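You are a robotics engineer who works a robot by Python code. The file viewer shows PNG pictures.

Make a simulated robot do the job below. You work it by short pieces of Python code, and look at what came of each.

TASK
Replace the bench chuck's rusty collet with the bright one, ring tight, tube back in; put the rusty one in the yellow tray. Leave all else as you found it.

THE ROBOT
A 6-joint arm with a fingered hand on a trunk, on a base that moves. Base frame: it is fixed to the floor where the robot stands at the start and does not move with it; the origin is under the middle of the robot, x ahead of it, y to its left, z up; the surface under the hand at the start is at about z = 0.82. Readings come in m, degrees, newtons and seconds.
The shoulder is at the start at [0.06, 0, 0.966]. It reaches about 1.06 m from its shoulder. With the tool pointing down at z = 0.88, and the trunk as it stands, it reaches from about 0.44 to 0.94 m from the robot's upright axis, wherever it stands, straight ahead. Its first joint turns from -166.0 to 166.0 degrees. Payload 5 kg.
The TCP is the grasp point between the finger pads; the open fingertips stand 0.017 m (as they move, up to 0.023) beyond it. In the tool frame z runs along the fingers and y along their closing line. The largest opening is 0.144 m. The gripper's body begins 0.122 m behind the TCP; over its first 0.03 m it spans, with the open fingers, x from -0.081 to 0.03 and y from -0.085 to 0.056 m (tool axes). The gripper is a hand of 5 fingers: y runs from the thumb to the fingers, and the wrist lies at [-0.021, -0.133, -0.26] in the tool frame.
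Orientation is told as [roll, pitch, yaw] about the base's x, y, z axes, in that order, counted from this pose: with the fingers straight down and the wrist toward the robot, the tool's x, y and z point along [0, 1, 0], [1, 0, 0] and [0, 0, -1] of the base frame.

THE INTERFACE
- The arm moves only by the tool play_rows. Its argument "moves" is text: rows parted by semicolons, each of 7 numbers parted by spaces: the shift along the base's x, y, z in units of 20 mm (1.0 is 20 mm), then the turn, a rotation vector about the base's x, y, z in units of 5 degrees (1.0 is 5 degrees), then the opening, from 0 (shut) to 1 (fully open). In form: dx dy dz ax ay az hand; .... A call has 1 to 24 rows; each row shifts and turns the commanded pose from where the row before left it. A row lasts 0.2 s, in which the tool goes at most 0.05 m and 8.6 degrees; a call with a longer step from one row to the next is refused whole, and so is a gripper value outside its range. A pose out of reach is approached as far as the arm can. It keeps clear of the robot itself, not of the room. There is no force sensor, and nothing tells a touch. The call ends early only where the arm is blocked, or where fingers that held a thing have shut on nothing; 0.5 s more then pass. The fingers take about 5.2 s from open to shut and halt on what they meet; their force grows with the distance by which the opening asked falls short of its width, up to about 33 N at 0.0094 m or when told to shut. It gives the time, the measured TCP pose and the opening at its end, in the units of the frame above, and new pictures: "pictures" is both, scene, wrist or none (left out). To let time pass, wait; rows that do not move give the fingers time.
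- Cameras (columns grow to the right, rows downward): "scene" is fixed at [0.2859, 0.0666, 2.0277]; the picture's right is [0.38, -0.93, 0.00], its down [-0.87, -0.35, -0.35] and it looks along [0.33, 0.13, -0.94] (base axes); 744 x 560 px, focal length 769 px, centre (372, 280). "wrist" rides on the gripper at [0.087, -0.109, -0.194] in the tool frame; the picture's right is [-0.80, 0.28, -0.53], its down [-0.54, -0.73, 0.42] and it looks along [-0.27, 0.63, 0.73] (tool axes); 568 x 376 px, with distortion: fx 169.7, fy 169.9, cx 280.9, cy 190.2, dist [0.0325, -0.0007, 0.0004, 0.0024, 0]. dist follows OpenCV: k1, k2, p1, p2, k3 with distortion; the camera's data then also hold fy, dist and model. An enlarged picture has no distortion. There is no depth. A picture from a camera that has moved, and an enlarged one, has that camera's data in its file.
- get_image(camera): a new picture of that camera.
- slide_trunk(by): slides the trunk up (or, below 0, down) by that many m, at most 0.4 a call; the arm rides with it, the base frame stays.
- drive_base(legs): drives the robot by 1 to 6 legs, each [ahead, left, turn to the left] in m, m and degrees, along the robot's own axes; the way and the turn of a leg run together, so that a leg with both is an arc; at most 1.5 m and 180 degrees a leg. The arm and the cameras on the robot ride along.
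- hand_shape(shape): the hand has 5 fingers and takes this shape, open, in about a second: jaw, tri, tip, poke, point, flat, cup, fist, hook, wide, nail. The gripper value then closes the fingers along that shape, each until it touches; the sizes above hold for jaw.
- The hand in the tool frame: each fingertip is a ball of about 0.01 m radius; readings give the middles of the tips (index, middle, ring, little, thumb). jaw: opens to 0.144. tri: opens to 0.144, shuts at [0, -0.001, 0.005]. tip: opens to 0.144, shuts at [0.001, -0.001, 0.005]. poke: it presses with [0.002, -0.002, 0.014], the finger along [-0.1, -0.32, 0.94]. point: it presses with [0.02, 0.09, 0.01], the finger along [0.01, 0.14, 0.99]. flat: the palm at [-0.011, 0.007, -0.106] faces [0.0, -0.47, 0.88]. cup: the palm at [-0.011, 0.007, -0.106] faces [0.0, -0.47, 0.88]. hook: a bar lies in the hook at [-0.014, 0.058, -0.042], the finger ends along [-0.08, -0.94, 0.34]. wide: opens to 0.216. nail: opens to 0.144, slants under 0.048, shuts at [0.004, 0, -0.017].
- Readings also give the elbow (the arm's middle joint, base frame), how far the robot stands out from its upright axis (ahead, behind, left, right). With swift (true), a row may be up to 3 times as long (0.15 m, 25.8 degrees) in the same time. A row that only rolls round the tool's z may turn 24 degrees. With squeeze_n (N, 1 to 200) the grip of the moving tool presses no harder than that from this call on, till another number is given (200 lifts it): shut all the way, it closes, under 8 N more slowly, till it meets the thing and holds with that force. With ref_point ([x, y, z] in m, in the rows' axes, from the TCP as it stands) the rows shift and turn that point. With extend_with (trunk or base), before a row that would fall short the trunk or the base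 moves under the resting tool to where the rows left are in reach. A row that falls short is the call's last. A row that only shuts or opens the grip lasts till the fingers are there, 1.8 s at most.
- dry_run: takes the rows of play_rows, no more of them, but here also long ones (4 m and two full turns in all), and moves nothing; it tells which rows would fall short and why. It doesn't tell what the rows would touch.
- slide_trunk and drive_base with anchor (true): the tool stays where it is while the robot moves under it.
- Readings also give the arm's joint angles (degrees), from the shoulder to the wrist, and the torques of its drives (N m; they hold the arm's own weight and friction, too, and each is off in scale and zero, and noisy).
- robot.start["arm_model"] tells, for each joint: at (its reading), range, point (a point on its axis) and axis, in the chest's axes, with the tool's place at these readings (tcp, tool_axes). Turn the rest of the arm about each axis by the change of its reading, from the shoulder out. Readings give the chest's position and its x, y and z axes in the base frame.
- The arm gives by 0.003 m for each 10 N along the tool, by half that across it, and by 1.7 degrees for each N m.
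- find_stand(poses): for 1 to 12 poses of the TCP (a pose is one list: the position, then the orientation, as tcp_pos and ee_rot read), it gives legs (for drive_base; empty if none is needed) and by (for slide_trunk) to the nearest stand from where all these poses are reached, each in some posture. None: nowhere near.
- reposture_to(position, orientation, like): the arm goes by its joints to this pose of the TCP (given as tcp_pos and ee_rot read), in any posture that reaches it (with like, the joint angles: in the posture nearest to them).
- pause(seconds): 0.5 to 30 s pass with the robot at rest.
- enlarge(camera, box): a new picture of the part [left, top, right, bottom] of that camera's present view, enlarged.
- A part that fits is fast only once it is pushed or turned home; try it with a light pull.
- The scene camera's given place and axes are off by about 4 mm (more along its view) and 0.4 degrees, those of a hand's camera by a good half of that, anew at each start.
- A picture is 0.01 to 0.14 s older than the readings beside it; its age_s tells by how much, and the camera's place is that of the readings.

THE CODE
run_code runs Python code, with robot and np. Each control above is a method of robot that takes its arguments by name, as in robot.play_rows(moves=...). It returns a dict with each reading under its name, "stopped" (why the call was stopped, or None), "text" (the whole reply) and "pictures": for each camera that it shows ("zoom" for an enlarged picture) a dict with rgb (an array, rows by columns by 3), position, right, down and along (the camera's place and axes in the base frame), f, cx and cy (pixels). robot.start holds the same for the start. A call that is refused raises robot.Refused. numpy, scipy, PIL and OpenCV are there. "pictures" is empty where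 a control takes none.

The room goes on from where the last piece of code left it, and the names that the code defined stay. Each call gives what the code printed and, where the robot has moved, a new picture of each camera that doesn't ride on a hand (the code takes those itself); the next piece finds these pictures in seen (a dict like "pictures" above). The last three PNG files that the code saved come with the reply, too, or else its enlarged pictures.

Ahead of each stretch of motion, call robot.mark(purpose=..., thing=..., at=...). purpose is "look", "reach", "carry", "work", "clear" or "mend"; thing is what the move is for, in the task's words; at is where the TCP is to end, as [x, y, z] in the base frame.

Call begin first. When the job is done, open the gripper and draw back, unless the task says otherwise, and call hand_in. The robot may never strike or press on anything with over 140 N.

Request:
begin()

```text
The code runs in /workdir/runs/start0.
time_s: 0.0
tcp_pos: [0.539, 0.0077, 1.0547]
ee_rot: [-0.1, 0.0, 0.0]
finger_gap: 0.1437
shape: jaw
fingertips: [[0.0088, 0.0808, 0.0047], [-0.0162, 0.0821, 0.0061], [-0.0394, 0.083, -0.0007], [-0.0613, 0.0796, -0.0263], [0.0001, -0.0824, 0.0032]]
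joint angles: [2.4, -17.2, 0.0, 112.7, -12.8, 55.4, -18.0]
joint torques: [0.63, -13.58, 0.46, -17.77, 0.15, -2.37, -0.05]
elbow: [-0.0076, 0.0037, 1.3172]
trunk travel left (down, up): [-0.375, 0.215]
robot x, y, heading: [-0.0013, -0.0021, -0.3]
stands out: [0.646, 0.319, 0.319, 0.319]
chest position: [0.0002, 0.0018, 0.9655]
chest axes: [[1.0, 0.0, -0.0004], [0.0, 1.0, -0.0004], [0.0004, 0.0004, 1.0]]
at 0 s; pictures: scene
```

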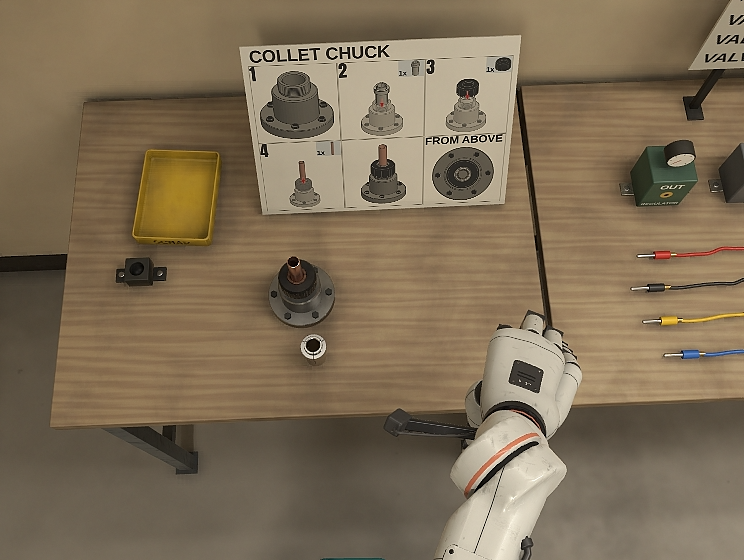

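```python
from PIL import Image
print(robot.start.keys())
print(robot.start['text'])
print(robot.start['arm_model'])
def zoom(cam, box, name):
    r = robot.enlarge(camera=cam, box=box)
    p = r['pictures']['zoom']
    Image.fromarray(p['rgb']).save(name)
    return p
z1=zoom('scene',[240,240,380,380],'z1.png')
z2=zoom('scene',[230,25,530,225],'z2.png')
z3=zoom('scene',[90,130,250,300],'z3.png')
print({k:v for k,v in z1.items() if k!='rgb'}, z1['rgb'].shape)
```

```text
dict_keys(['stopped', 'text', 'time_s', 'tcp_pos', 'ee_rot', 'finger_gap', 'shape', 'fingertips', 'joint angles', 'joint torques', 'elbow', 'trunk travel left (down, up)', 'robot x, y, heading', 'stands out', 'chest position', 'chest axes', 'pictures', 'arm_model'])
time_s: 0.0
tcp_pos: [0.539, 0.0077, 1.0547]
ee_rot: [-0.1, 0.0, 0.0]
finger_gap: 0.1437
shape: jaw
fingertips: [[0.0088, 0.0808, 0.0047], [-0.0162, 0.0821, 0.0061], [-0.0394, 0.083, -0.0007], [-0.0613, 0.0796, -0.0263], [0.0001, -0.0824, 0.0032]]
joint angles: [2.4, -17.2, 0.0, 112.7, -12.8, 55.4, -18.0]
joint torques: [0.63, -13.58, 0.46, -17.77, 0.15, -2.37, -0.05]
elbow: [-0.0076, 0.0037, 1.3172]
trunk travel left (down, up): [-0.375, 0.215]
robot x, y, heading: [-0.0013, -0.0021, -0.3]
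stands out: [0.646, 0.319, 0.319, 0.319]
chest position: [0.0002, 0.0018, 0.9655]
chest axes: [[1.0, 0.0, -0.0004], [0.0, 1.0, -0.0004], [0.0004, 0.0004, 1.0]]
{'at': [2.41, -17.17, 0.0, 112.7, -12.76, 55.44, -17.98], 'range': [[-164.0, 164.0], [-84.0, 118.0], [0.0, 0.0], [2.0, 147.0], [-164.0, 164.0], [-164.0, 164.0], [-172.0, 172.0]], 'point': [[0.0597, -0.0003, -0.1714], [0.0596, -0.0004, 0.0003], [0.0283, 0.0009, 0.1016], [-0.0075, 0.0023, 0.3498], [0.1269, -0.0034, 0.3761], [0.4043, -0.0151, 0.3493], [0.4465, -0.015, 0.2934]], 'axis': [[0.0004, 0.0004, -1.0], [0.0421, 0.9991, 0.0004], [0.0, 0.0, 0.0], [0.0421, 0.9991, 0.0004], [0.9945, -0.0419, -0.096], [0.5146, 0.8237, -0.2381], [0.6022, 0.0002, -0.7984]], 'slides': [False, False, False, False, False, False, False], 'tcp': [0.5377, 0.0063, 0.0892], 'tool_axes': [[0.0, 1.0, 0.0003], [1.0, 0.0, 0.0005], [0.0005, 0.0003, -1.0]]}
{'position': array([0.2859, 0.0666, 2.0277]), 'right': array([ 0.377 , -0.9262,  0.    ]), 'down': array([-0.8661, -0.3526, -0.3543]), 'along': array([ 0.3281,  0.1336, -0.9351]), 'f': 3077.2, 'cx': 620.0, 'cy': 160.0, 'age_s': 0.103} (560, 744, 3)
at 0 s; pictures: z1.png, z2.png, z3.png
```

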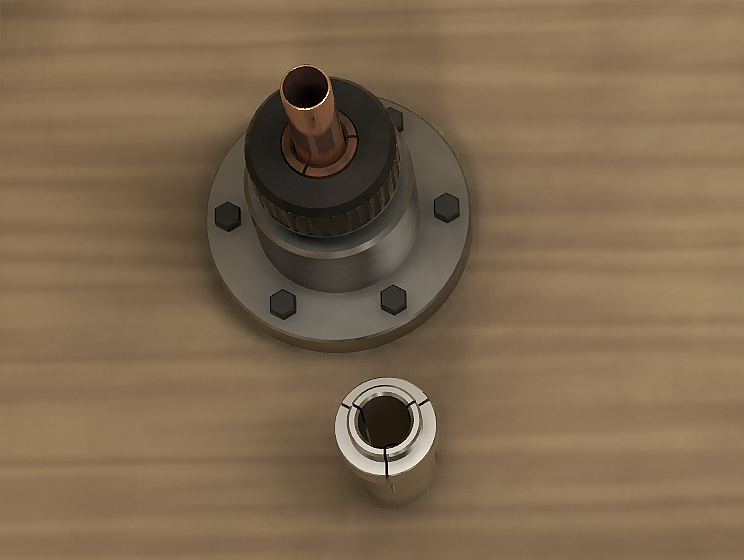

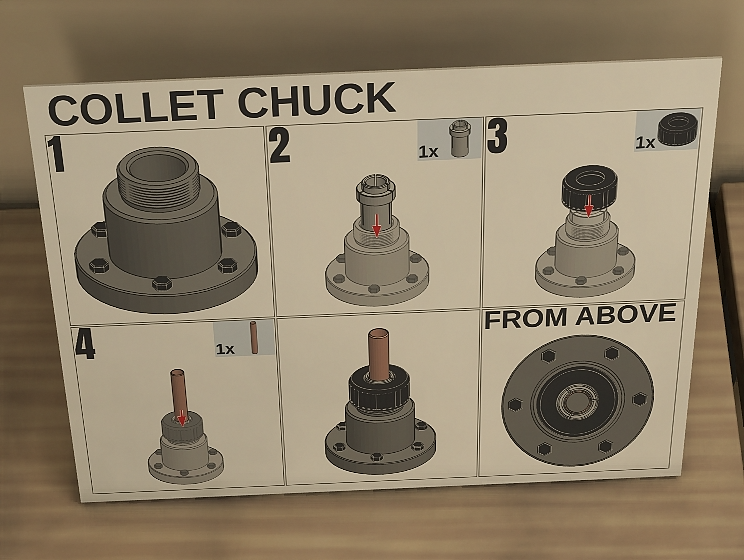

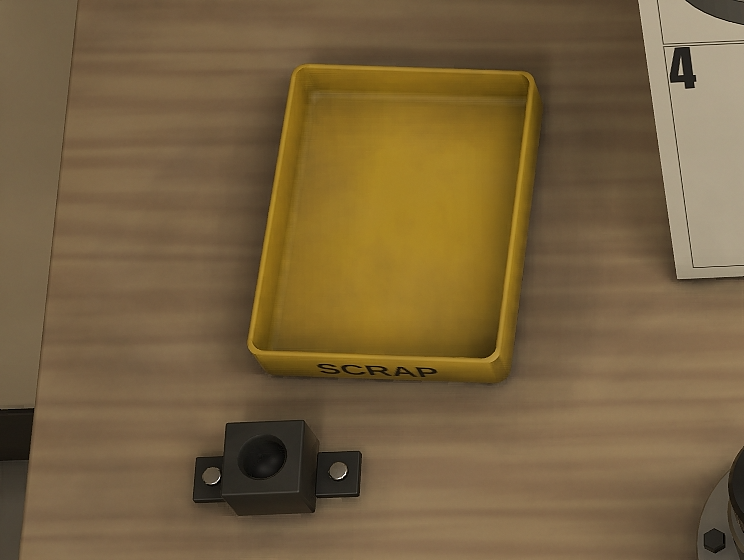

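```python
za=zoom('scene',[335,60,429,140],'z1.png')
zb=zoom('scene',[420,55,514,135],'z2.png')
r=robot.get_image(camera='wrist'); w0=r['pictures']['wrist']; Image.fromarray(w0['rgb']).resize((1136,752),Image.LANCZOS).save('w.png')
print({k:v for k,v in w0.items() if k!='rgb'})
```

```text
{'position': array([0.431 , 0.0933, 1.2482]), 'right': array([ 0.2847, -0.7963,  0.5338]), 'down': array([-0.7255, -0.5429, -0.4229]), 'along': array([ 0.6265, -0.2669, -0.7323]), 'f': 169.7, 'cx': 280.9, 'cy': 190.2, 'fy': 169.9, 'dist': array([ 0.0325, -0.0007,  0.0004,  0.0024,  0.    ]), 'model': 'radial', 'age_s': 0.099}
at 0 s; pictures: z1.png, z2.png, w.png
```

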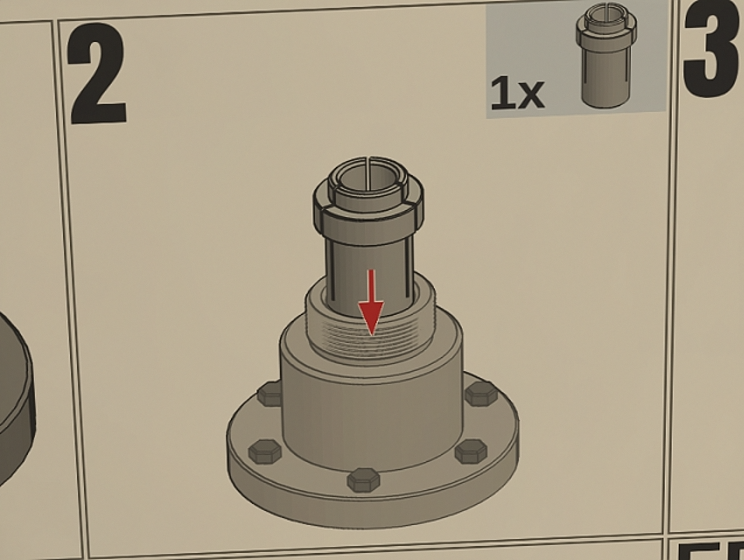

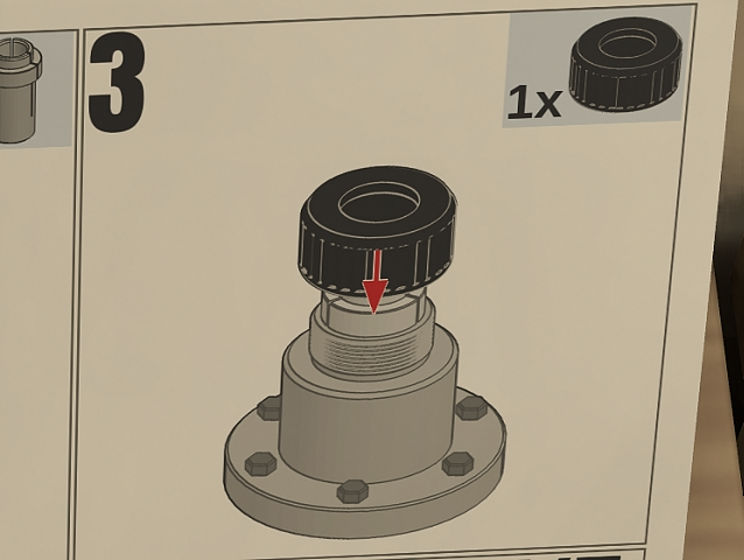

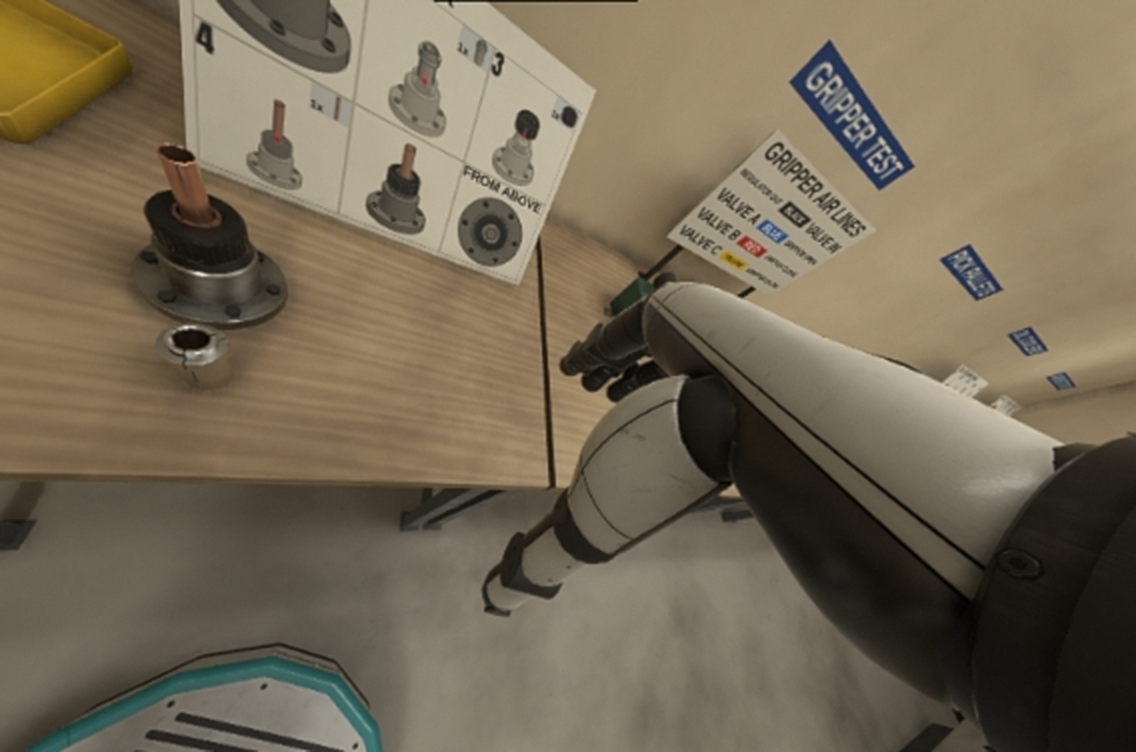

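```python
zc=zoom('scene',[240,245,364,338],'z1.png')
zd=zoom('scene',[252,305,376,398],'z2.png')
ze=zoom('scene',[80,225,204,318],'z3.png')
for z in (zc,zd,ze): print({k:v for k,v in z.items() if k!='rgb'})
```

```text
{'position': array([0.2859, 0.0666, 2.0277]), 'right': array([ 0.377 , -0.9262,  0.    ]), 'down': array([-0.8661, -0.3526, -0.3543]), 'along': array([ 0.3281,  0.1336, -0.9351]), 'f': 4615.8, 'cx': 792.0, 'cy': 211.0, 'age_s': 0.103}
{'position': array([0.2859, 0.0666, 2.0277]), 'right': array([ 0.377 , -0.9262,  0.    ]), 'down': array([-0.8661, -0.3526, -0.3543]), 'along': array([ 0.3281,  0.1336, -0.9351]), 'f': 4615.8, 'cx': 720.0, 'cy': -149.0, 'age_s': 0.103}
{'position': array([0.2859, 0.0666, 2.0277]), 'right': array([ 0.377 , -0.9262,  0.    ]), 'down': array([-0.8661, -0.3526, -0.3543]), 'along': array([ 0.3281,  0.1336, -0.9351]), 'f': 4615.8, 'cx': 1752.0, 'cy': 331.0, 'age_s': 0.103}
at 0 s; pictures: z1.png, z2.png, z3.png
```

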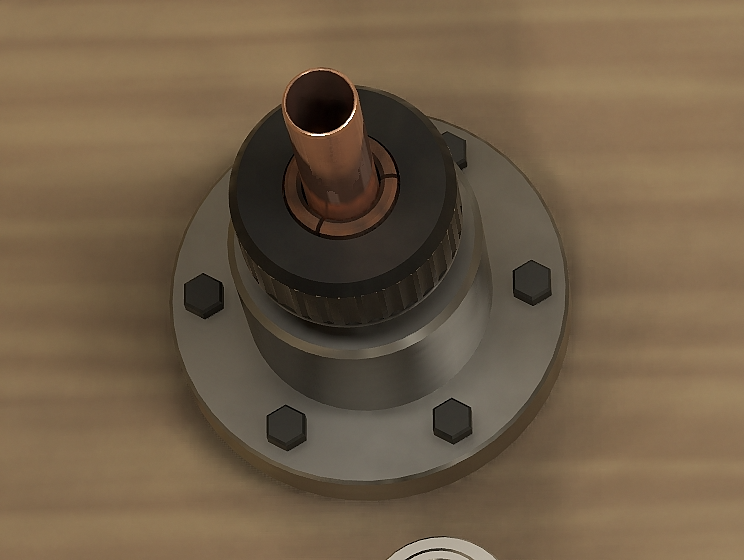

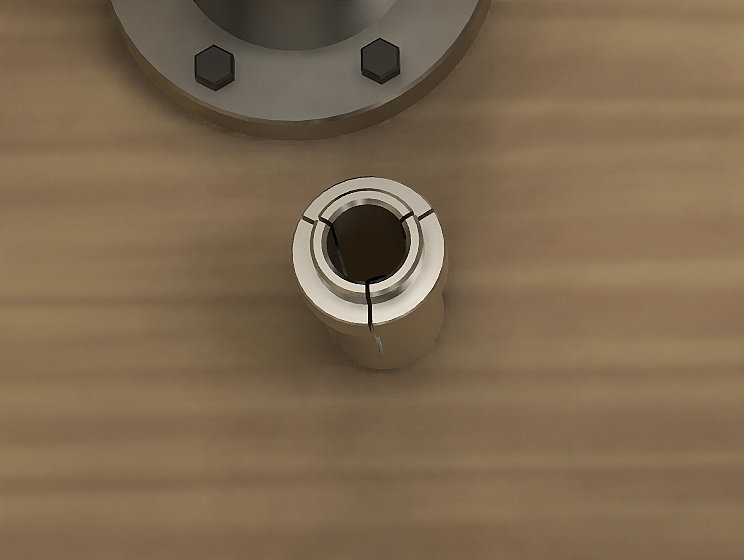

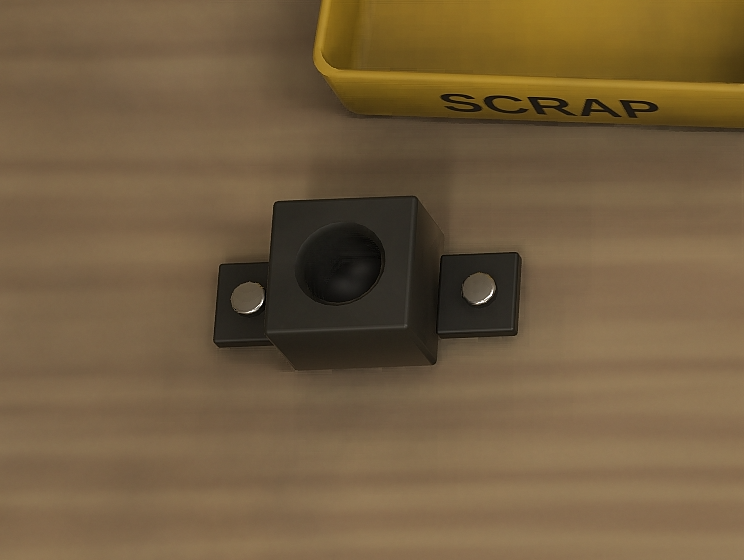

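```python
wa=zoom('wrist',[30,60,200,200],'z1.png')
print({k:v for k,v in wa.items() if k!='rgb'}, wa['rgb'].shape)
Image.fromarray(wa['rgb']).resize((wa['rgb'].shape[1]*2,wa['rgb'].shape[0]*2),Image.LANCZOS).save('z1.png')
```

```text
{'position': array([0.431 , 0.0933, 1.2482]), 'right': array([ 0.2847, -0.7963,  0.5338]), 'down': array([-0.7255, -0.5429, -0.4229]), 'along': array([ 0.6265, -0.2669, -0.7323]), 'f': 466.5, 'cx': 721.1, 'cy': 349.8, 'age_s': 0.099} (377, 568, 3)
at 0 s; pictures: z1.png
```

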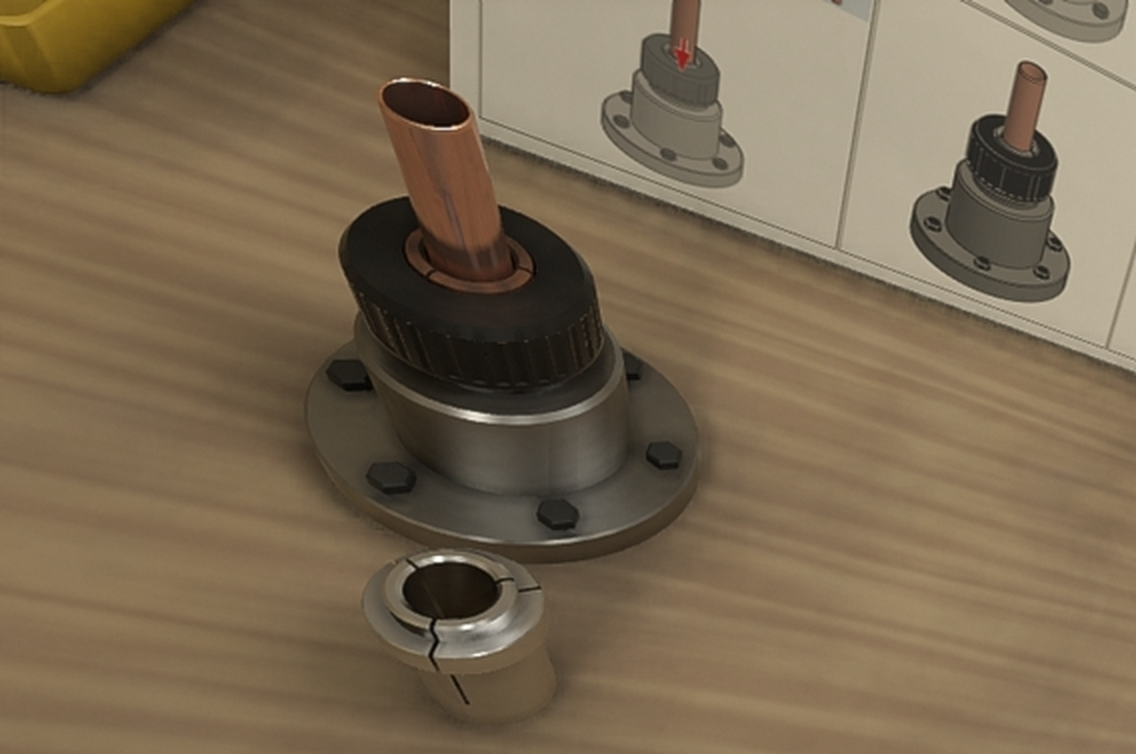

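```python
import cv2
from scipy.optimize import least_squares
from scipy.spatial.transform import Rotation as Rot
np.set_printoptions(precision=4,suppress=True,linewidth=160)
def ray(p,u,v):
    d=np.array(p['along'])+np.array(p['right'])*(u-p['cx'])/p['f']+np.array(p['down'])*(v-p['cy'])/p['f']
    return np.array(p['position']),d/np.linalg.norm(d)
def onz(p,u,v,z):
    o,d=ray(p,u,v); return o+d*(z-o[2])/d[2]
def proj(p,X):
    X=np.atleast_2d(X)-np.array(p['position'])
    z=X@np.array(p['along'])
    return np.c_[p['cx']+p['f']*(X@np.array(p['right']))/z, p['cy']+p['f']*(X@np.array(p['down']))/z]
def tri(*obs):
    A=np.zeros((3,3));b=np.zeros(3);R=[]
    for p,u,v in obs:
        o,d=ray(p,u,v);M=np.eye(3)-np.outer(d,d);A+=M;b+=M@o;R.append((M,o))
    X=np.linalg.solve(A,b)
    return X,[round(float(np.linalg.norm(M@(X-o))),4) for M,o in R]
for n,a,b in [('tube',(320,102),(426,103)),('rtop',(341,184),(469,259)),('L',(203,293),(348,371)),('LL',(286,425),(390,474)),('LR',(452,418),(558,511)),('R',(532,280),(664,452))]:
    print(n,tri((zc,*a),(wa,b[0]/2,b[1]/2)))
print('collet top',tri((zd,366,241),(wa,451/2,588/2)))
print('collet slit',tri((zd,370,323),(wa,431/2,656/2)))
print('collet slit2',tri((zd,433,210),(wa,541/2,588/2)))
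print('collet slit end',tri((zd,381,353),(wa,467/2,703/2)))
print('block',onz(ze,340,264,0.86),onz(ze,435,363,0.82),onz(ze,296,370,0.82))
```

```text
tube (array([0.6338, 0.3353, 0.9805]), [0.0027, 0.0027])
rtop (array([0.6333, 0.3353, 0.9251]), [0.0031, 0.0031])
L (array([0.6138, 0.3743, 0.8512]), [0.0029, 0.0029])
LL (array([0.5879, 0.3375, 0.8528]), [0.0026, 0.0026])
LR (array([0.6066, 0.2977, 0.8519]), [0.0027, 0.0027])
R (array([0.6517, 0.2946, 0.8488]), [0.0031, 0.0031])
collet top (array([0.547 , 0.271 , 0.9029]), [0.0024, 0.0024])
collet slit (array([0.5292, 0.2623, 0.8968]), [0.0023, 0.0023])
collet slit2 (array([0.5629, 0.2602, 0.8944]), [0.0025, 0.0025])
collet slit end (array([0.5313, 0.2628, 0.8593]), [0.002, 0.002])
block [0.5689 0.5965 0.86  ] [0.5622 0.576  0.82  ] [0.5458 0.6109 0.82  ]
at 0 s; pictures: none, as the robot has not moved
```

```python
S0=robot.start['pictures']['scene']
for n,uv in [('board bl',(262,214)),('board br',(505,204)),('table fl',(52,428)),('table fr',(383,415)),('table bl',(85,101))]:
    print(n,onz(S0,*uv,0.825))
print('board tr',tri((S0,521,35),(dict(w0),*cv2.undistortPoints(np.array([[[595/2,91/2]]]),np.array([[169.7,0,280.9],[0,169.9,190.2],[0,0,1]]),w0['dist'],P=np.array([[169.7,0,280.9],[0,169.7,190.2],[0,0,1]])).ravel())))
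print('board br',tri((S0,505,204),(dict(w0),*cv2.undistortPoints(np.array([[[519/2,284/2]]]),np.array([[169.7,0,280.9],[0,169.9,190.2],[0,0,1]]),w0['dist'],P=np.array([[169.7,0,280.9],[0,169.7,190.2],[0,0,1]])).ravel())))
for uv in [(297,66),(537,72),(502,362),(248,353)]: print('tray rim',onz(z3,*uv,0.86))
def rows_txt(rows): return '; '.join(' '.join(f'{x:.4f}' for x in r) for r in rows)
p0=np.array(robot.start['tcp_pos'])
def dr(rows):
    r=robot.dry_run(moves=rows_txt(rows)); print(r['text']); return r
d=(np.array([0.635,0.337,0.915])-p0)/0.02
r=dr([[*d,0,0,6,0.6]]+[[0,0,0,0,0,3,0.6]]*12)
r=dr([[*d,0,0,6,0.6]]+[[0,0,0,0,0,-3,0.6]]*12)
```

```text
board bl [0.7492 0.4605 0.825 ]
board br [0.9257 0.0777 0.825 ]
table fl [0.2915 0.6073 0.825 ]
table fr [0.5048 0.1371 0.825 ]
table bl [0.8346 0.8582 0.825 ]
board tr (array([1.064 , 0.146 , 1.0823]), [0.003, 0.003])
board br (array([0.9258, 0.0815, 0.8253]), [0.0038, 0.0038])
tray rim [0.7719 0.6853 0.86  ]
tray rim [0.8163 0.5667 0.86  ]
tray rim [0.6599 0.5095 0.86  ]
tray rim [0.6161 0.6301 0.86  ]
would fall short: row 9, 10, 11, 12, 13 (row 9: joint 6 at its end (1 is at the shoulder); short by 0.002 m and 9.0 degrees; no clear posture reaches the last pose from here; it does with the base 0.071 m ahead and 0.071 to the left and the trunk moved by 0.15; it does with the tool turned by [15.0, -26.0, 0.0] degrees about the base axes; with extend_with the robot looks for a place from which the rows are in reach)
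fingertips at the last pose, as now bent (base frame): [[0.569, 0.288, 0.91], [0.555, 0.309, 0.909], [0.543, 0.328, 0.915], [0.534, 0.349, 0.941], [0.706, 0.378, 0.912]]
would fall short: row 10, 11, 12, 13 (row 10: joint 5 at its end (1 is at the shoulder); short by 0.001 m and 11.0 degrees; no clear posture reaches the last pose from here; it does with the base 0.071 m ahead and 0.071 to the left and the trunk moved by 0.15; it does with the tool turned by [15.0, -26.0, 0.0] degrees about the base axes; with extend_with the robot looks for a place from which the rows are in reach)
fingertips at the last pose, as now bent (base frame): [[0.569, 0.288, 0.91], [0.555, 0.309, 0.909], [0.543, 0.328, 0.915], [0.534, 0.349, 0.941], [0.706, 0.378, 0.912]]
at 0 s; pictures: scene
```

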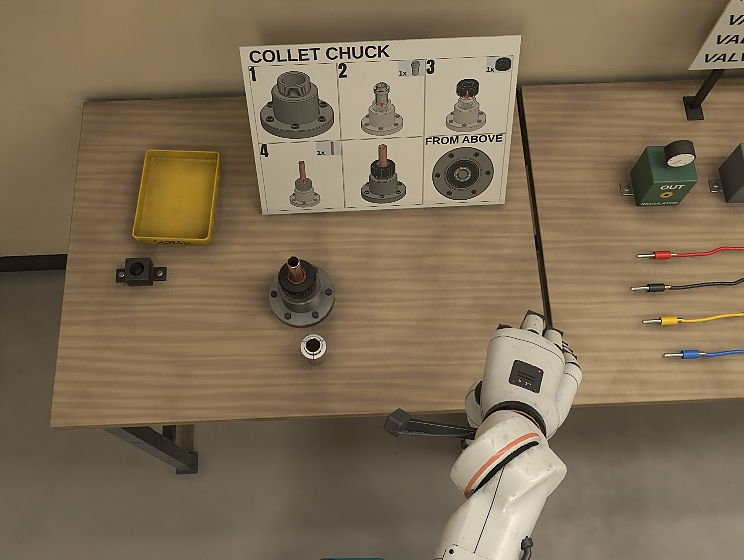

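```python
AM=robot.start['arm_model']
R0=np.array([[0,1,0],[1,0,0],[0,0,-1.]]).T
def Rtool(rpy): return Rot.from_euler('xyz',rpy,degrees=True).as_matrix()@R0
def fk(q,chest=np.array([0.0002,0.0018,0.9655]),pts=False):
    R=np.eye(3);t=np.zeros(3);P=[]
    for i in range(7):
        a=np.array(AM['axis'][i]);p=np.array(AM['point'][i])
        P.append(R@p+t+chest)
        if np.linalg.norm(a)<.5: continue
        Ri=Rot.from_rotvec(a/np.linalg.norm(a)*np.radians(q[i]-AM['at'][i])).as_matrix()
        t=t+R@(p-Ri@p);R=R@Ri
    X=R@np.array(AM['tcp'])+t+chest;RR=R@np.array(AM['tool_axes']).T
    return (X,RR,P) if pts else (X,RR)
def ik(X,rpy,q0):
    Rt=Rtool(rpy);idx=[0,1,3,4,5,6]
    def f(x):
        q=np.zeros(7);q[idx]=x;p,R=fk(q)
        return np.r_[p-X,0.3*Rot.from_matrix(R@Rt.T).as_rotvec()]
    s=least_squares(f,np.array(q0)[idx]);q=np.zeros(7);q[idx]=s.x;return q,np.linalg.norm(s.fun)
q,_=ik([0.635,0.337,0.905],[0,0,0],AM['at']);qq=q
for y in range(0,150,15):
    q,e=ik([0.635,0.337,0.905],[0,0,y],q);print(y,q.round(0),round(e,4))
q=qq
for y in range(0,-110,-15):
    q,e=ik([0.635,0.337,0.905],[0,0,y],q);print(y,q.round(0),round(e,4))
for X in ([0.57,0.6,0.92],[0.57,0.6,1.05],[0.68,0.59,0.89],[0.68,0.59,0.98],[0.635,0.337,1.08]):
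    for y in (0,30,45,60):
        q,e=ik(X,[0,0,y],qq);print(X,y,q.round(0),round(e,4))
```

```text
0 [-35.  18.   0.  94. -45.  47.  43.] 0.0
15 [-32.  17.   0.  97. -29.  37.  20.] 0.0
30 [-28.  17.   0.  96.  -6.  34. -12.] 0.0
45 [-25.  19.   0.  94.  12.  39. -45.] 0.0
60 [-22.  22.   0.  89.  20.  50. -71.] 0.0
75 [-20.  27.   0.  82.  20.  63. -90.] 0.0
90 [ -19.   33.    0.   73.   17.   78. -107.] 0.0
105 [ -19.   40.    0.   63.   10.   93. -122.] 0.0
120 [ -19.   48.    0.   49.    0.  111. -139.] 0.0
135 [ -21.   58.    0.   31.  -15.  133. -158.] 0.0
0 [-35.  18.   0.  94. -45.  47.  43.] 0.0
-15 [-38.  22.   0.  90. -54.  60.  57.] 0.0
-30 [-41.  26.   0.  83. -60.  74.  66.] 0.0
-45 [-42.  32.   0.  75. -65.  89.  71.] 0.0
-60 [-42.  38.   0.  65. -69. 105.  74.] 0.0
-75 [-41.  46.   0.  52. -76. 123.  74.] 0.0
-90 [-40.  56.   0.  35. -89. 147.  65.] 0.0
-105 [ -39.   61.    0.   26. -115.  180.   46.] 0.0133
[0.57, 0.6, 0.92] 0 [-57.  45.   0.  52. -55.  77.  45.] 0.0
[0.57, 0.6, 0.92] 30 [-52.  37.   0.  65. -32.  52.  17.] 0.0
[0.57, 0.6, 0.92] 45 [-49.  37.   0.  65. -16.  48.  -7.] 0.0
[0.57, 0.6, 0.92] 60 [-46.  38.   0.  62.  -1.  51. -34.] 0.0
[0.57, 0.6, 1.05] 0 [-57.  57.   0.  12. -65. 108.  17.] 0.0019
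[0.57, 0.6, 1.05] 30 [-52.  39.   0.  43. -35.  75.   3.] 0.0
[0.57, 0.6, 1.05] 45 [-49.  38.   0.  44. -22.  71. -16.] 0.0
[0.57, 0.6, 1.05] 60 [-46.  41.   0.  40. -11.  75. -37.] 0.0
[0.68, 0.59, 0.89] 0 [-49.  70.   0.  12. -54.  88.  25.] 0.0014
[0.68, 0.59, 0.89] 30 [-44.  54.   0.  41. -27.  58.   3.] 0.0
[0.68, 0.59, 0.89] 45 [-42.  55.   0.  39. -13.  57. -20.] 0.0
[0.68, 0.59, 0.89] 60 [-39.  60.   0.  30.  -3.  66. -44.] 0.0
[0.68, 0.59, 0.98] 0 [-49.  64.   0.  12. -55.  92.  21.] 0.0203
[0.68, 0.59, 0.98] 30 [-44.  63.   0.  12. -33.  82.  -9.] 0.0021
[0.68, 0.59, 0.98] 45 [-42.  63.   0.  12. -21.  80. -26.] 0.0036
[0.68, 0.59, 0.98] 60 [-39.  63.   0.  12. -10.  81. -45.] 0.0122
[0.635, 0.337, 1.08] 0 [-35.  16.   0.  74. -43.  72.  21.] 0.0
[0.635, 0.337, 1.08] 30 [-28.  14.   0.  76. -15.  62. -19.] 0.0
[0.635, 0.337, 1.08] 45 [-25.  16.   0.  73.  -3.  66. -43.] 0.0
[0.635, 0.337, 1.08] 60 [-22.  20.   0.  67.   3.  75. -65.] 0.0
at 0 s; pictures: none, as the robot has not moved
```

```python
LOG=[]
st={'p':np.array(robot.start['tcp_pos']),'R':Rtool([0,0,0]),'g':1.0}
def show(r,full=False):
    print('t',r['time_s'],'tcp',r['tcp_pos'],'rot',r['ee_rot'],'gap',r['finger_gap'],'stopped',r['stopped'])
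    print('  cmd',st['p'],Rot.from_matrix(st['R']@R0.T).as_euler('xyz',degrees=True).round(2),'tq',r['joint torques'])
    if full: print('  tips',r['fingertips'],'\n  q',r['joint angles'],'chest',r['chest position'])
def play(rows,**k):
    r=robot.play_rows(moves=rows_txt(rows),**k)
    for w in rows:
        st['p']=st['p']+np.array(w[:3])*0.02
        st['R']=Rot.from_rotvec(np.radians(np.array(w[3:6])*5)).as_matrix()@st['R']
        st['g']=w[6]
    LOG.append(r); return r
def path_rows(way,vmax=0.04,wmax=8.0,n=None,g=None,start=None):
    # way: list of (pos, rpy); a smooth, eased path through them
    P=[st['p'] if start is None else start[0]]+[np.array(w[0],float) for w in way]
    Rs=[st['R'] if start is None else start[1]]+[Rtool(w[1]) for w in way]
    L=[max(np.linalg.norm(P[i+1]-P[i])/(way[i][2] if len(way[i])>2 else vmax),np.degrees(Rot.from_matrix(Rs[i+1]@Rs[i].T).magnitude())/wmax,1e-6) for i in range(len(way))]
    C=np.r_[0,np.cumsum(L)]
    if n is None: n=int(np.ceil(C[-1]+1.2))
    w=np.ones(n)
    if n>=3: w[0]=w[-1]=0.45
    s=np.cumsum(w)/w.sum()*C[-1]
    rows=[];pp,Rp=P[0],Rs[0]
    for k,si in enumerate(s):
        i=min(np.searchsorted(C,si-1e-9)-1,len(L)-1);i=max(i,0);a=(si-C[i])/L[i]
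        p=P[i]+a*(P[i+1]-P[i]);R=Rot.from_rotvec(a*Rot.from_matrix(Rs[i+1]@Rs[i].T).as_rotvec()).as_matrix()@Rs[i]
        rows.append([*((p-pp)/0.02),*(np.degrees(Rot.from_matrix(R@Rp.T).as_rotvec())/5),st['g'] if g is None else g]);pp,Rp=p,R
    return rows
def go(way,g=None,vmax=0.04,wmax=8.0,n=None,full=False,**k):
    rows=path_rows(way,vmax,wmax,n,g)
    assert len(rows)<=24,len(rows)
    r=play(rows,**k);show(r,full);return r
def wrist(name='w.png'):
    r=robot.get_image(camera='wrist');w=r['pictures']['wrist']
    Image.fromarray(w['rgb']).resize((1136,752),Image.LANCZOS).save(name);return w
robot.mark(purpose='reach',thing='tube',at=[0.636,0.338,0.955])
r=robot.hand_shape(shape='tri');show(r,True)
r=go([([0.636,0.338,1.025],[0,0,30])],g=0.42,vmax=0.03,full=True)
w1=wrist()
```

```text
t 0.9 tcp [0.5389, 0.0076, 1.0549] rot [-0.1, 0.0, -0.1] gap 0.1434 stopped None
  cmd [0.539  0.0077 1.0547] [0. 0. 0.] tq [0.2, -12.98, 0.61, -17.85, 0.19, -2.4, -0.09]
  tips [[0.0138, 0.0814, 0.0048], [-0.0131, 0.0814, 0.006], [-0.0366, -0.0097, -0.0763], [-0.0526, -0.0131, -0.0791], [0.0001, -0.0824, 0.0032]] 
  q [2.4, -17.2, 0.0, 112.7, -12.9, 55.4, -17.8] chest [0.0001, 0.0018, 0.9655]
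t 4.7 tcp [0.6359, 0.337, 1.0274] rot [0.0, 0.1, 30.0] gap 0.0613 stopped None
  cmd [0.636 0.338 1.025] [ 0.  0. 30.] tq [-0.34, -24.91, 0.56, -17.94, 0.02, -2.31, -0.01]
  tips [[0.0121, 0.0391, 0.0048], [-0.013, 0.0398, 0.0047], [-0.0355, -0.0097, -0.0783], [-0.0522, -0.0128, -0.0888], [0.0, -0.0403, 0.0038]] 
  q [-28.1, 13.7, 0.0, 83.6, -12.4, 53.4, -16.9] chest [0.0011, -0.0007, 0.9663]
at 5 s; pictures: scene, w.png
```

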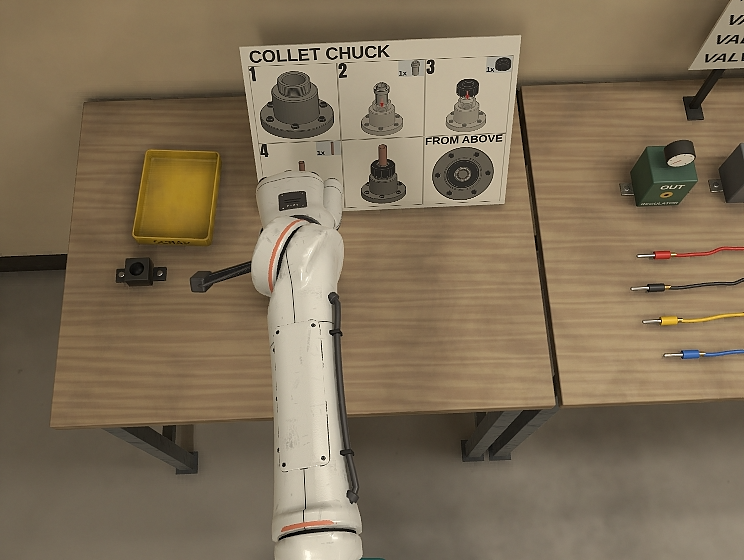

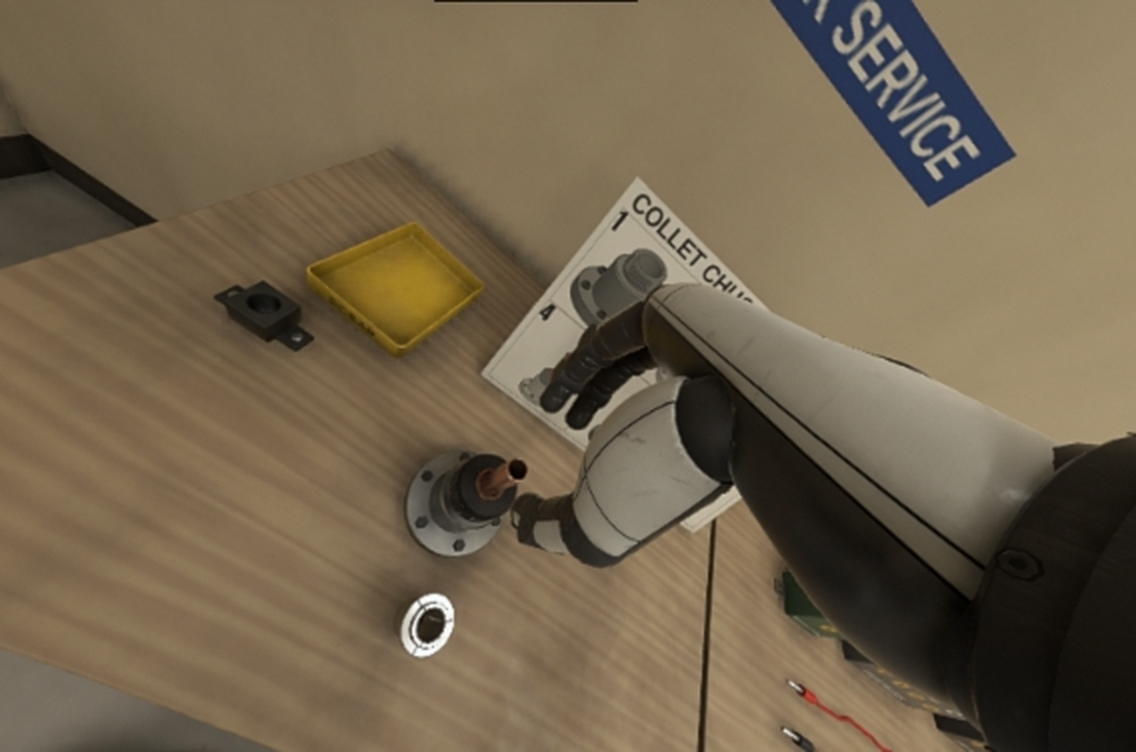

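```python
def wz(box,name,s=2):
    r=robot.enlarge(camera='wrist',box=box);p=r['pictures']['zoom']
    Image.fromarray(p['rgb']).resize((p['rgb'].shape[1]*s,p['rgb'].shape[0]*s),Image.LANCZOS).save(name)
    p['tcp']=np.array(LOG[-1]['tcp_pos']);p['rot']=np.array(LOG[-1]['ee_rot'])
    print(name,{k:v for k,v in p.items() if k!='rgb'},p['rgb'].shape)
    return p
wb=wz([185,220,280,283],'z1.png')
wc=wz([170,282,265,345],'z2.png')
wd=wz([100,100,250,199],'z3.png')
```

```text
z1.png {'position': array([0.5006, 0.358 , 1.2205]), 'right': array([ 0.6461, -0.5469,  0.5323]), 'down': array([-0.3561, -0.833 , -0.4236]), 'along': array([ 0.6751,  0.0841, -0.7329]), 'f': 1022.2, 'cx': 573.5, 'cy': -176.9, 'age_s': 0.096, 'tcp': array([0.6359, 0.337 , 1.0274]), 'rot': array([ 0. ,  0.1, 30. ])} (377, 568, 3)
z2.png {'position': array([0.5006, 0.358 , 1.2205]), 'right': array([ 0.6461, -0.5469,  0.5323]), 'down': array([-0.3561, -0.833 , -0.4236]), 'along': array([ 0.6751,  0.0841, -0.7329]), 'f': 1034.0, 'cx': 664.3, 'cy': -544.7, 'age_s': 0.096, 'tcp': array([0.6359, 0.337 , 1.0274]), 'rot': array([ 0. ,  0.1, 30. ])} (377, 568, 3)
z3.png {'position': array([0.5006, 0.358 , 1.2205]), 'right': array([ 0.6461, -0.5469,  0.5323]), 'down': array([-0.3561, -0.833 , -0.4236]), 'along': array([ 0.6751,  0.0841, -0.7329]), 'f': 651.4, 'cx': 680.9, 'cy': 342.8, 'age_s': 0.096, 'tcp': array([0.6359, 0.337 , 1.0274]), 'rot': array([ 0. ,  0.1, 30. ])} (377, 568, 3)
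at 5 s; pictures: z1.png, z2.png, z3.png
```

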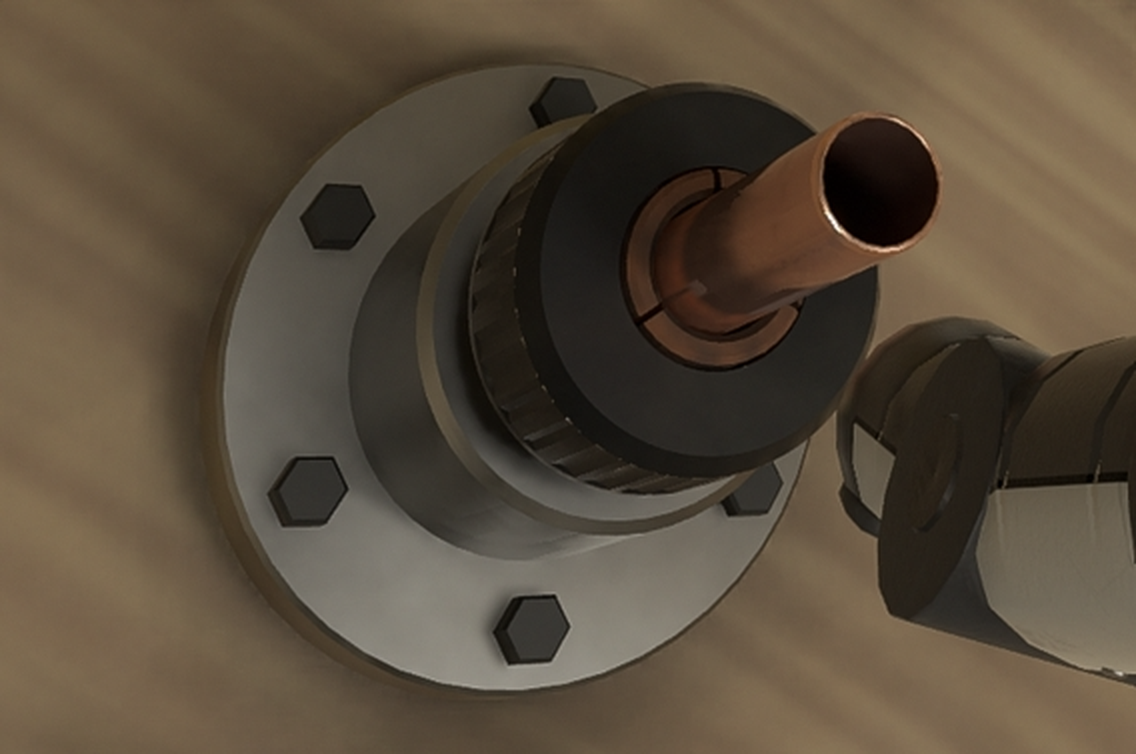

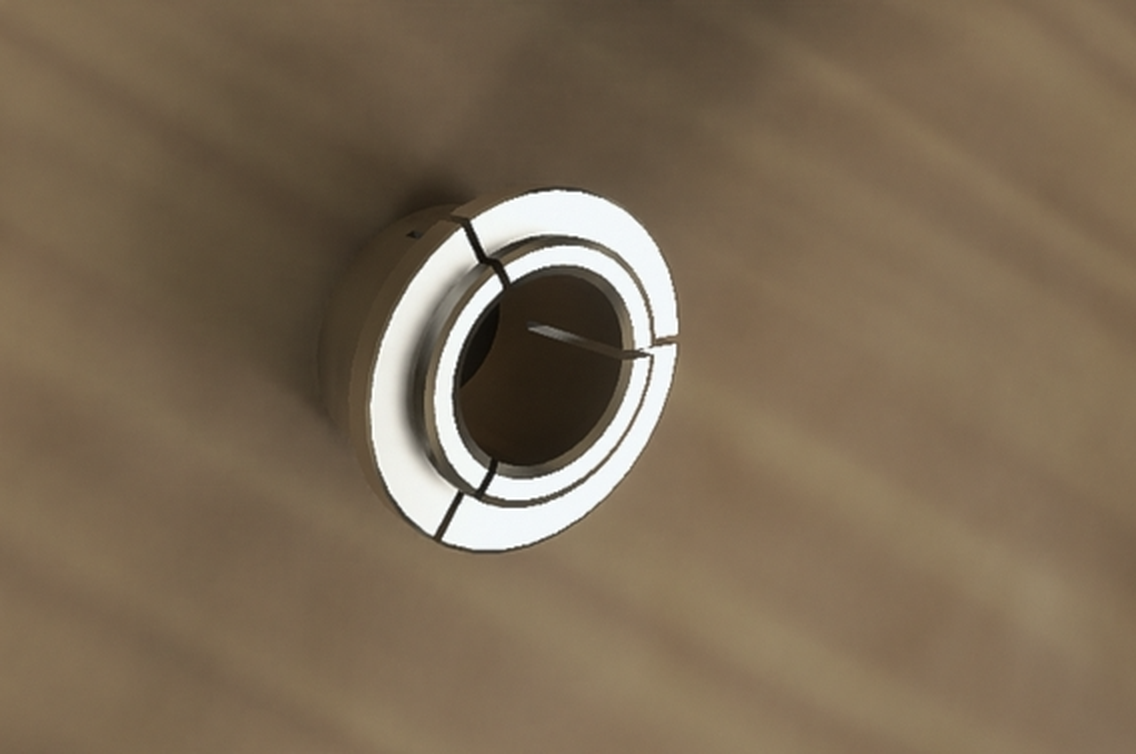

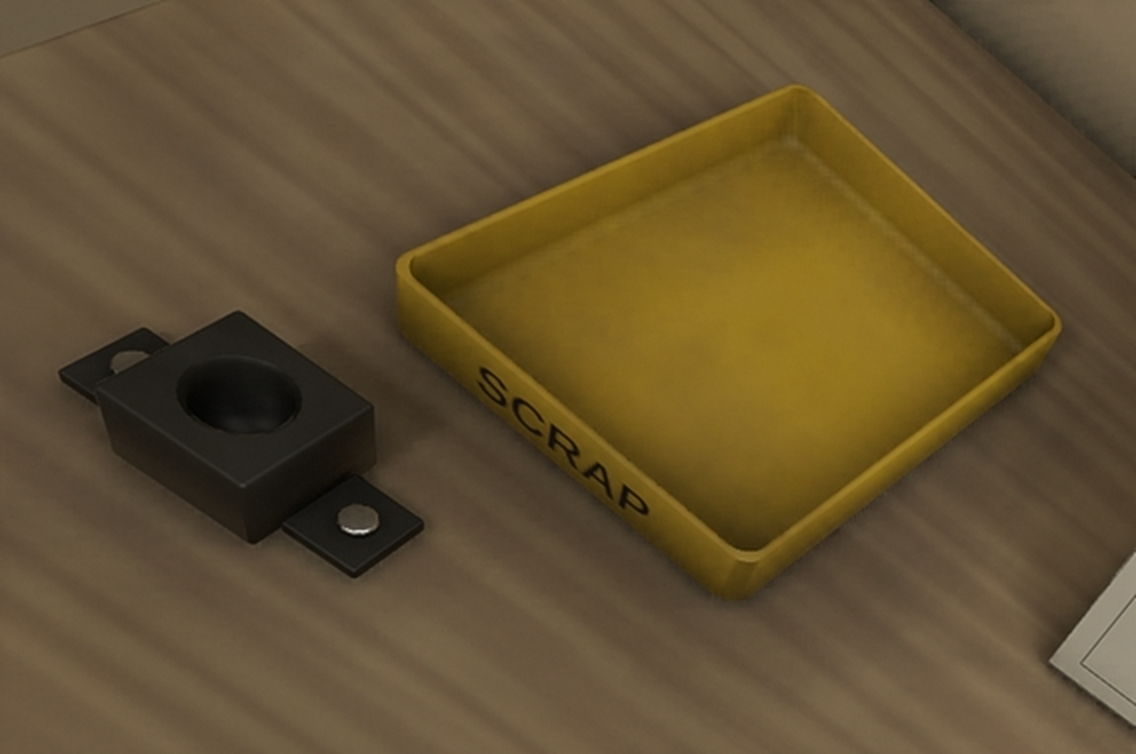

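```python
wa['view']='w0';wb['view']=wc['view']=wd['view']='w1'
for z in (zc,zd,ze,z3,z2,z1): z['view']='s'
OBS=[]
def ob(name,p,u,v,s=1,sig=1.0):
    OBS.append((name,p,(u+0.5)/s-0.5,(v+0.5)/s-0.5,sig))
for n,a in dict(tube=(320,102),L=(203,293),LL=(286,425),LR=(452,418),R=(532,280),rs1=(317,234),rs2=(398,175)).items(): ob(n,zc,*a)
for n,a in dict(ctop=(366,241),cs1=(370,323),cs2=(433,210),cs3=(302,217)).items(): ob(n,zd,*a)
for n,a in dict(b1=(274,202),b2=(417,196),b3=(408,327),b4=(267,333),bore=(340,264),scr=(478,287)).items(): ob(n,ze,*a,sig=1.5)
for n,a in dict(tube=(426,103),L=(348,371),LL=(390,474),LR=(558,511),R=(664,452),ctop=(451,588),cs1=(431,656),cs2=(541,588),rs1=(424,276),rs2=(533,272)).items(): ob(n,wa,*a,s=2)
for n,a in dict(tube=(881,182),L=(340,212),LL=(310,487),LR=(536,628),rs1=(639,321)).items(): ob(n,wb,*a,s=2)
for n,a in dict(ctop=(543,366),cs1=(440,539),cs2=(677,341),cs3=(464,219)).items(): ob(n,wc,*a,s=2,sig=1.5)
for n,a in dict(b1=(238,310),b2=(374,404),b3=(243,488),b4=(96,389),bore=(240,394),scr=(358,518),bbl=(1051,661)).items(): ob(n,wd,*a,s=2)
ob('bbl',z3,677,278)
def camfix(p,dx):
    M=np.array([p['right'],p['down'],p['along']]).T
    U,_,Vt=np.linalg.svd(M);M=U@Vt
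    M2=M@Rot.from_rotvec(dx[3:]).as_matrix()
    q=dict(p);q['position']=np.array(p['position'])+M@dx[:3];q['right'],q['down'],q['along']=M2.T;return q
EXTRA=[]
CAL={}
def bundle(verbose=True):
    names=sorted({o[0] for o in OBS});views=sorted({o[1]['view'] for o in OBS}-{'s'})
    X0=np.array([tri(*[(o[1],o[2],o[3]) for o in OBS if o[0]==n])[0] for n in names])
    def unpack(x):
        return x[:6],x[6:12],dict(zip(views,x[12:12+6*len(views)].reshape(-1,6))),dict(zip(names,x[12+6*len(views):].reshape(-1,3)))
    def f(x):
        s,w,V,X=unpack(x);res=[]
        for n,p,u,v,sg in OBS:
            q=camfix(p,s if p['view']=='s' else w+V[p['view']])
            res+=list((proj(q,X[n])[0]-[u,v])/sg)
        res+=list(s/[.003,.003,.005,.005,.005,.005])+list(w/[.002,.002,.003,.003,.003,.003])
        for k in views: res+=list(V[k]/[.0004,.0004,.0004,.001,.001,.001])
        zs=[X[k][2] for k in('L','LL','LR','R')];res+=list((zs-np.mean(zs))/0.0002)
        zs=[X[k][2] for k in('b1','b2','b3','b4','bore')];res+=list((zs-np.mean(zs))/0.0003)
        res+=list(((X['L']+X['R'])/2-X['tube'])[:2]/0.001)
        for e in EXTRA: res+=list(e(X))
        return np.array(res)
    sol=least_squares(f,np.r_[np.zeros(12+6*len(views)),X0.ravel()],x_scale=0.001)
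    s,w,V,X=unpack(sol.x);sd=np.sqrt(np.diag(np.linalg.inv(sol.jac.T@sol.jac)));_,wsd,_,Xs=unpack(sd)
    CAL.update(s=s,w=w,V=V,X=X)
    if verbose:
        print('chi2',2*sol.cost,'dof',len(sol.fun)-len(sol.x));print('scene',s,'\nwrist',w,wsd)
        for n in names: print(n,X[n],Xs[n])
        for i,o in enumerate(OBS):
            e=sol.fun[2*i:2*i+2]
            if np.abs(e).max()>2: print('big',o[0],o[1]['view'],e)
    return X
X=bundle();print('axis',(X['L']+X['R'])/2, X['L']+X['LR']-X['LL'],X['R']+X['LL']-X['LR'])
```

```text
chi2 9.881147652795722 dof 45
scene [-0.001   0.0004 -0.0029 -0.0008 -0.004  -0.    ] 
wrist [-0.0002  0.0002  0.0005 -0.0014  0.0007 -0.001 ] [0.0016 0.0015 0.0028 0.0024 0.0023 0.002 ]
L [0.6162 0.3821 0.8388] [0.0028 0.0017 0.0039]
LL [0.5902 0.3453 0.8387] [0.0027 0.0017 0.0039]
LR [0.609  0.3042 0.8388] [0.0028 0.0017 0.0039]
R [0.6537 0.3    0.8388] [0.003  0.0017 0.0039]
b1 [0.5773 0.6341 0.8475] [0.0027 0.0028 0.0046]
b2 [0.5938 0.5985 0.8476] [0.0027 0.0026 0.0046]
b3 [0.5583 0.5821 0.8475] [0.0026 0.0025 0.0046]
b4 [0.5422 0.6171 0.8475] [0.0025 0.0027 0.0046]
bbl [0.7444 0.4641 0.8266] [0.0039 0.0024 0.0056]
bore [0.5679 0.6085 0.8476] [0.0026 0.0027 0.0046]
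cs1 [0.5311 0.2694 0.8811] [0.0024 0.0015 0.0037]
cs2 [0.5648 0.2665 0.8809] [0.0025 0.0016 0.0037]
cs3 [0.5508 0.2976 0.8789] [0.0025 0.0016 0.0038]
ctop [0.549  0.278  0.8879] [0.0025 0.0016 0.0037]
rs1 [0.6198 0.3408 0.9184] [0.0027 0.0016 0.0036]
rs2 [0.6424 0.3279 0.9185] [0.0029 0.0017 0.0038]
scr [0.5818 0.5797 0.8243] [0.0029 0.0036 0.007 ]
tube [0.6349 0.3405 0.974 ] [0.0027 0.0016 0.0034]
axis [0.635  0.3411 0.8388] [0.635  0.341  0.8388] [0.635  0.3411 0.8387]
at 5 s; pictures: none, as the robot has not moved
```

```python
def off(): return st['p']-np.array(LOG[-1]['tcp_pos'])
def grip(g,n=1,**k):
    r=play([[0,0,0,0,0,0,g]]*n,**k);show(r,True);return r
def tips_base(r=None):
    r=r or LOG[-1];return np.array(r['fingertips'])[[0,1,4]]@Rtool(r['ee_rot']).T+np.array(r['tcp_pos'])
def circ3(P):
    A=2*(P[1:,:2]-P[0,:2]);b=(P[1:,:2]**2).sum(1)-(P[0,:2]**2).sum();c=np.linalg.solve(A,b);return c,np.linalg.norm(P[0,:2]-c)
robot.mark(purpose='reach',thing='tube',at=[0.635,0.341,0.958])
rows=path_rows([(np.array([0.6335,0.3402,0.958])+off(),[0,0,30])],vmax=0.015,g=0.28)
r=play(rows+[[0,0,0,0,0,0,0]],squeeze_n=15);show(r,True)
print(tips_base(),circ3(tips_base()))
we=wz([205,185,320,261],'z1.png');we['view']='w2'
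```

```text
t 8.2 tcp [0.634, 0.3412, 0.9555] rot [0.0, 0.1, 30.0] gap 0.0088 stopped None
  cmd [0.6336 0.3412 0.9556] [ 0.  0. 30.] tq [0.51, -26.52, 0.49, -17.97, 0.05, -2.27, 0.01]
  tips [[0.0123, 0.009, 0.0052], [-0.0132, 0.015, 0.006], [-0.0352, -0.0104, -0.0845], [-0.0511, -0.0101, -0.0934], [0.0003, -0.0176, 0.0044]] 
  q [-28.5, 14.9, 0.0, 91.8, -9.3, 42.2, -13.5] chest [0.0012, -0.0006, 0.9663]
[[0.6356 0.3563 0.9503]
 [0.6536 0.3373 0.9495]
 [0.6186 0.3327 0.9511]] (array([0.6356, 0.3384]), np.float64(0.01797397378153508))
z1.png {'position': array([0.4975, 0.3613, 1.1501]), 'right': array([ 0.6456, -0.5458,  0.5342]), 'down': array([-0.3572, -0.8341, -0.4205]), 'along': array([ 0.675 ,  0.0807, -0.7334]), 'f': 841.5, 'cx': 374.8, 'cy': 26.9, 'age_s': 0.125, 'tcp': array([0.634 , 0.3412, 0.9555]), 'rot': array([ 0. ,  0.1, 30. ])} (377, 568, 3)
at 8 s; pictures: scene, z1.png
```

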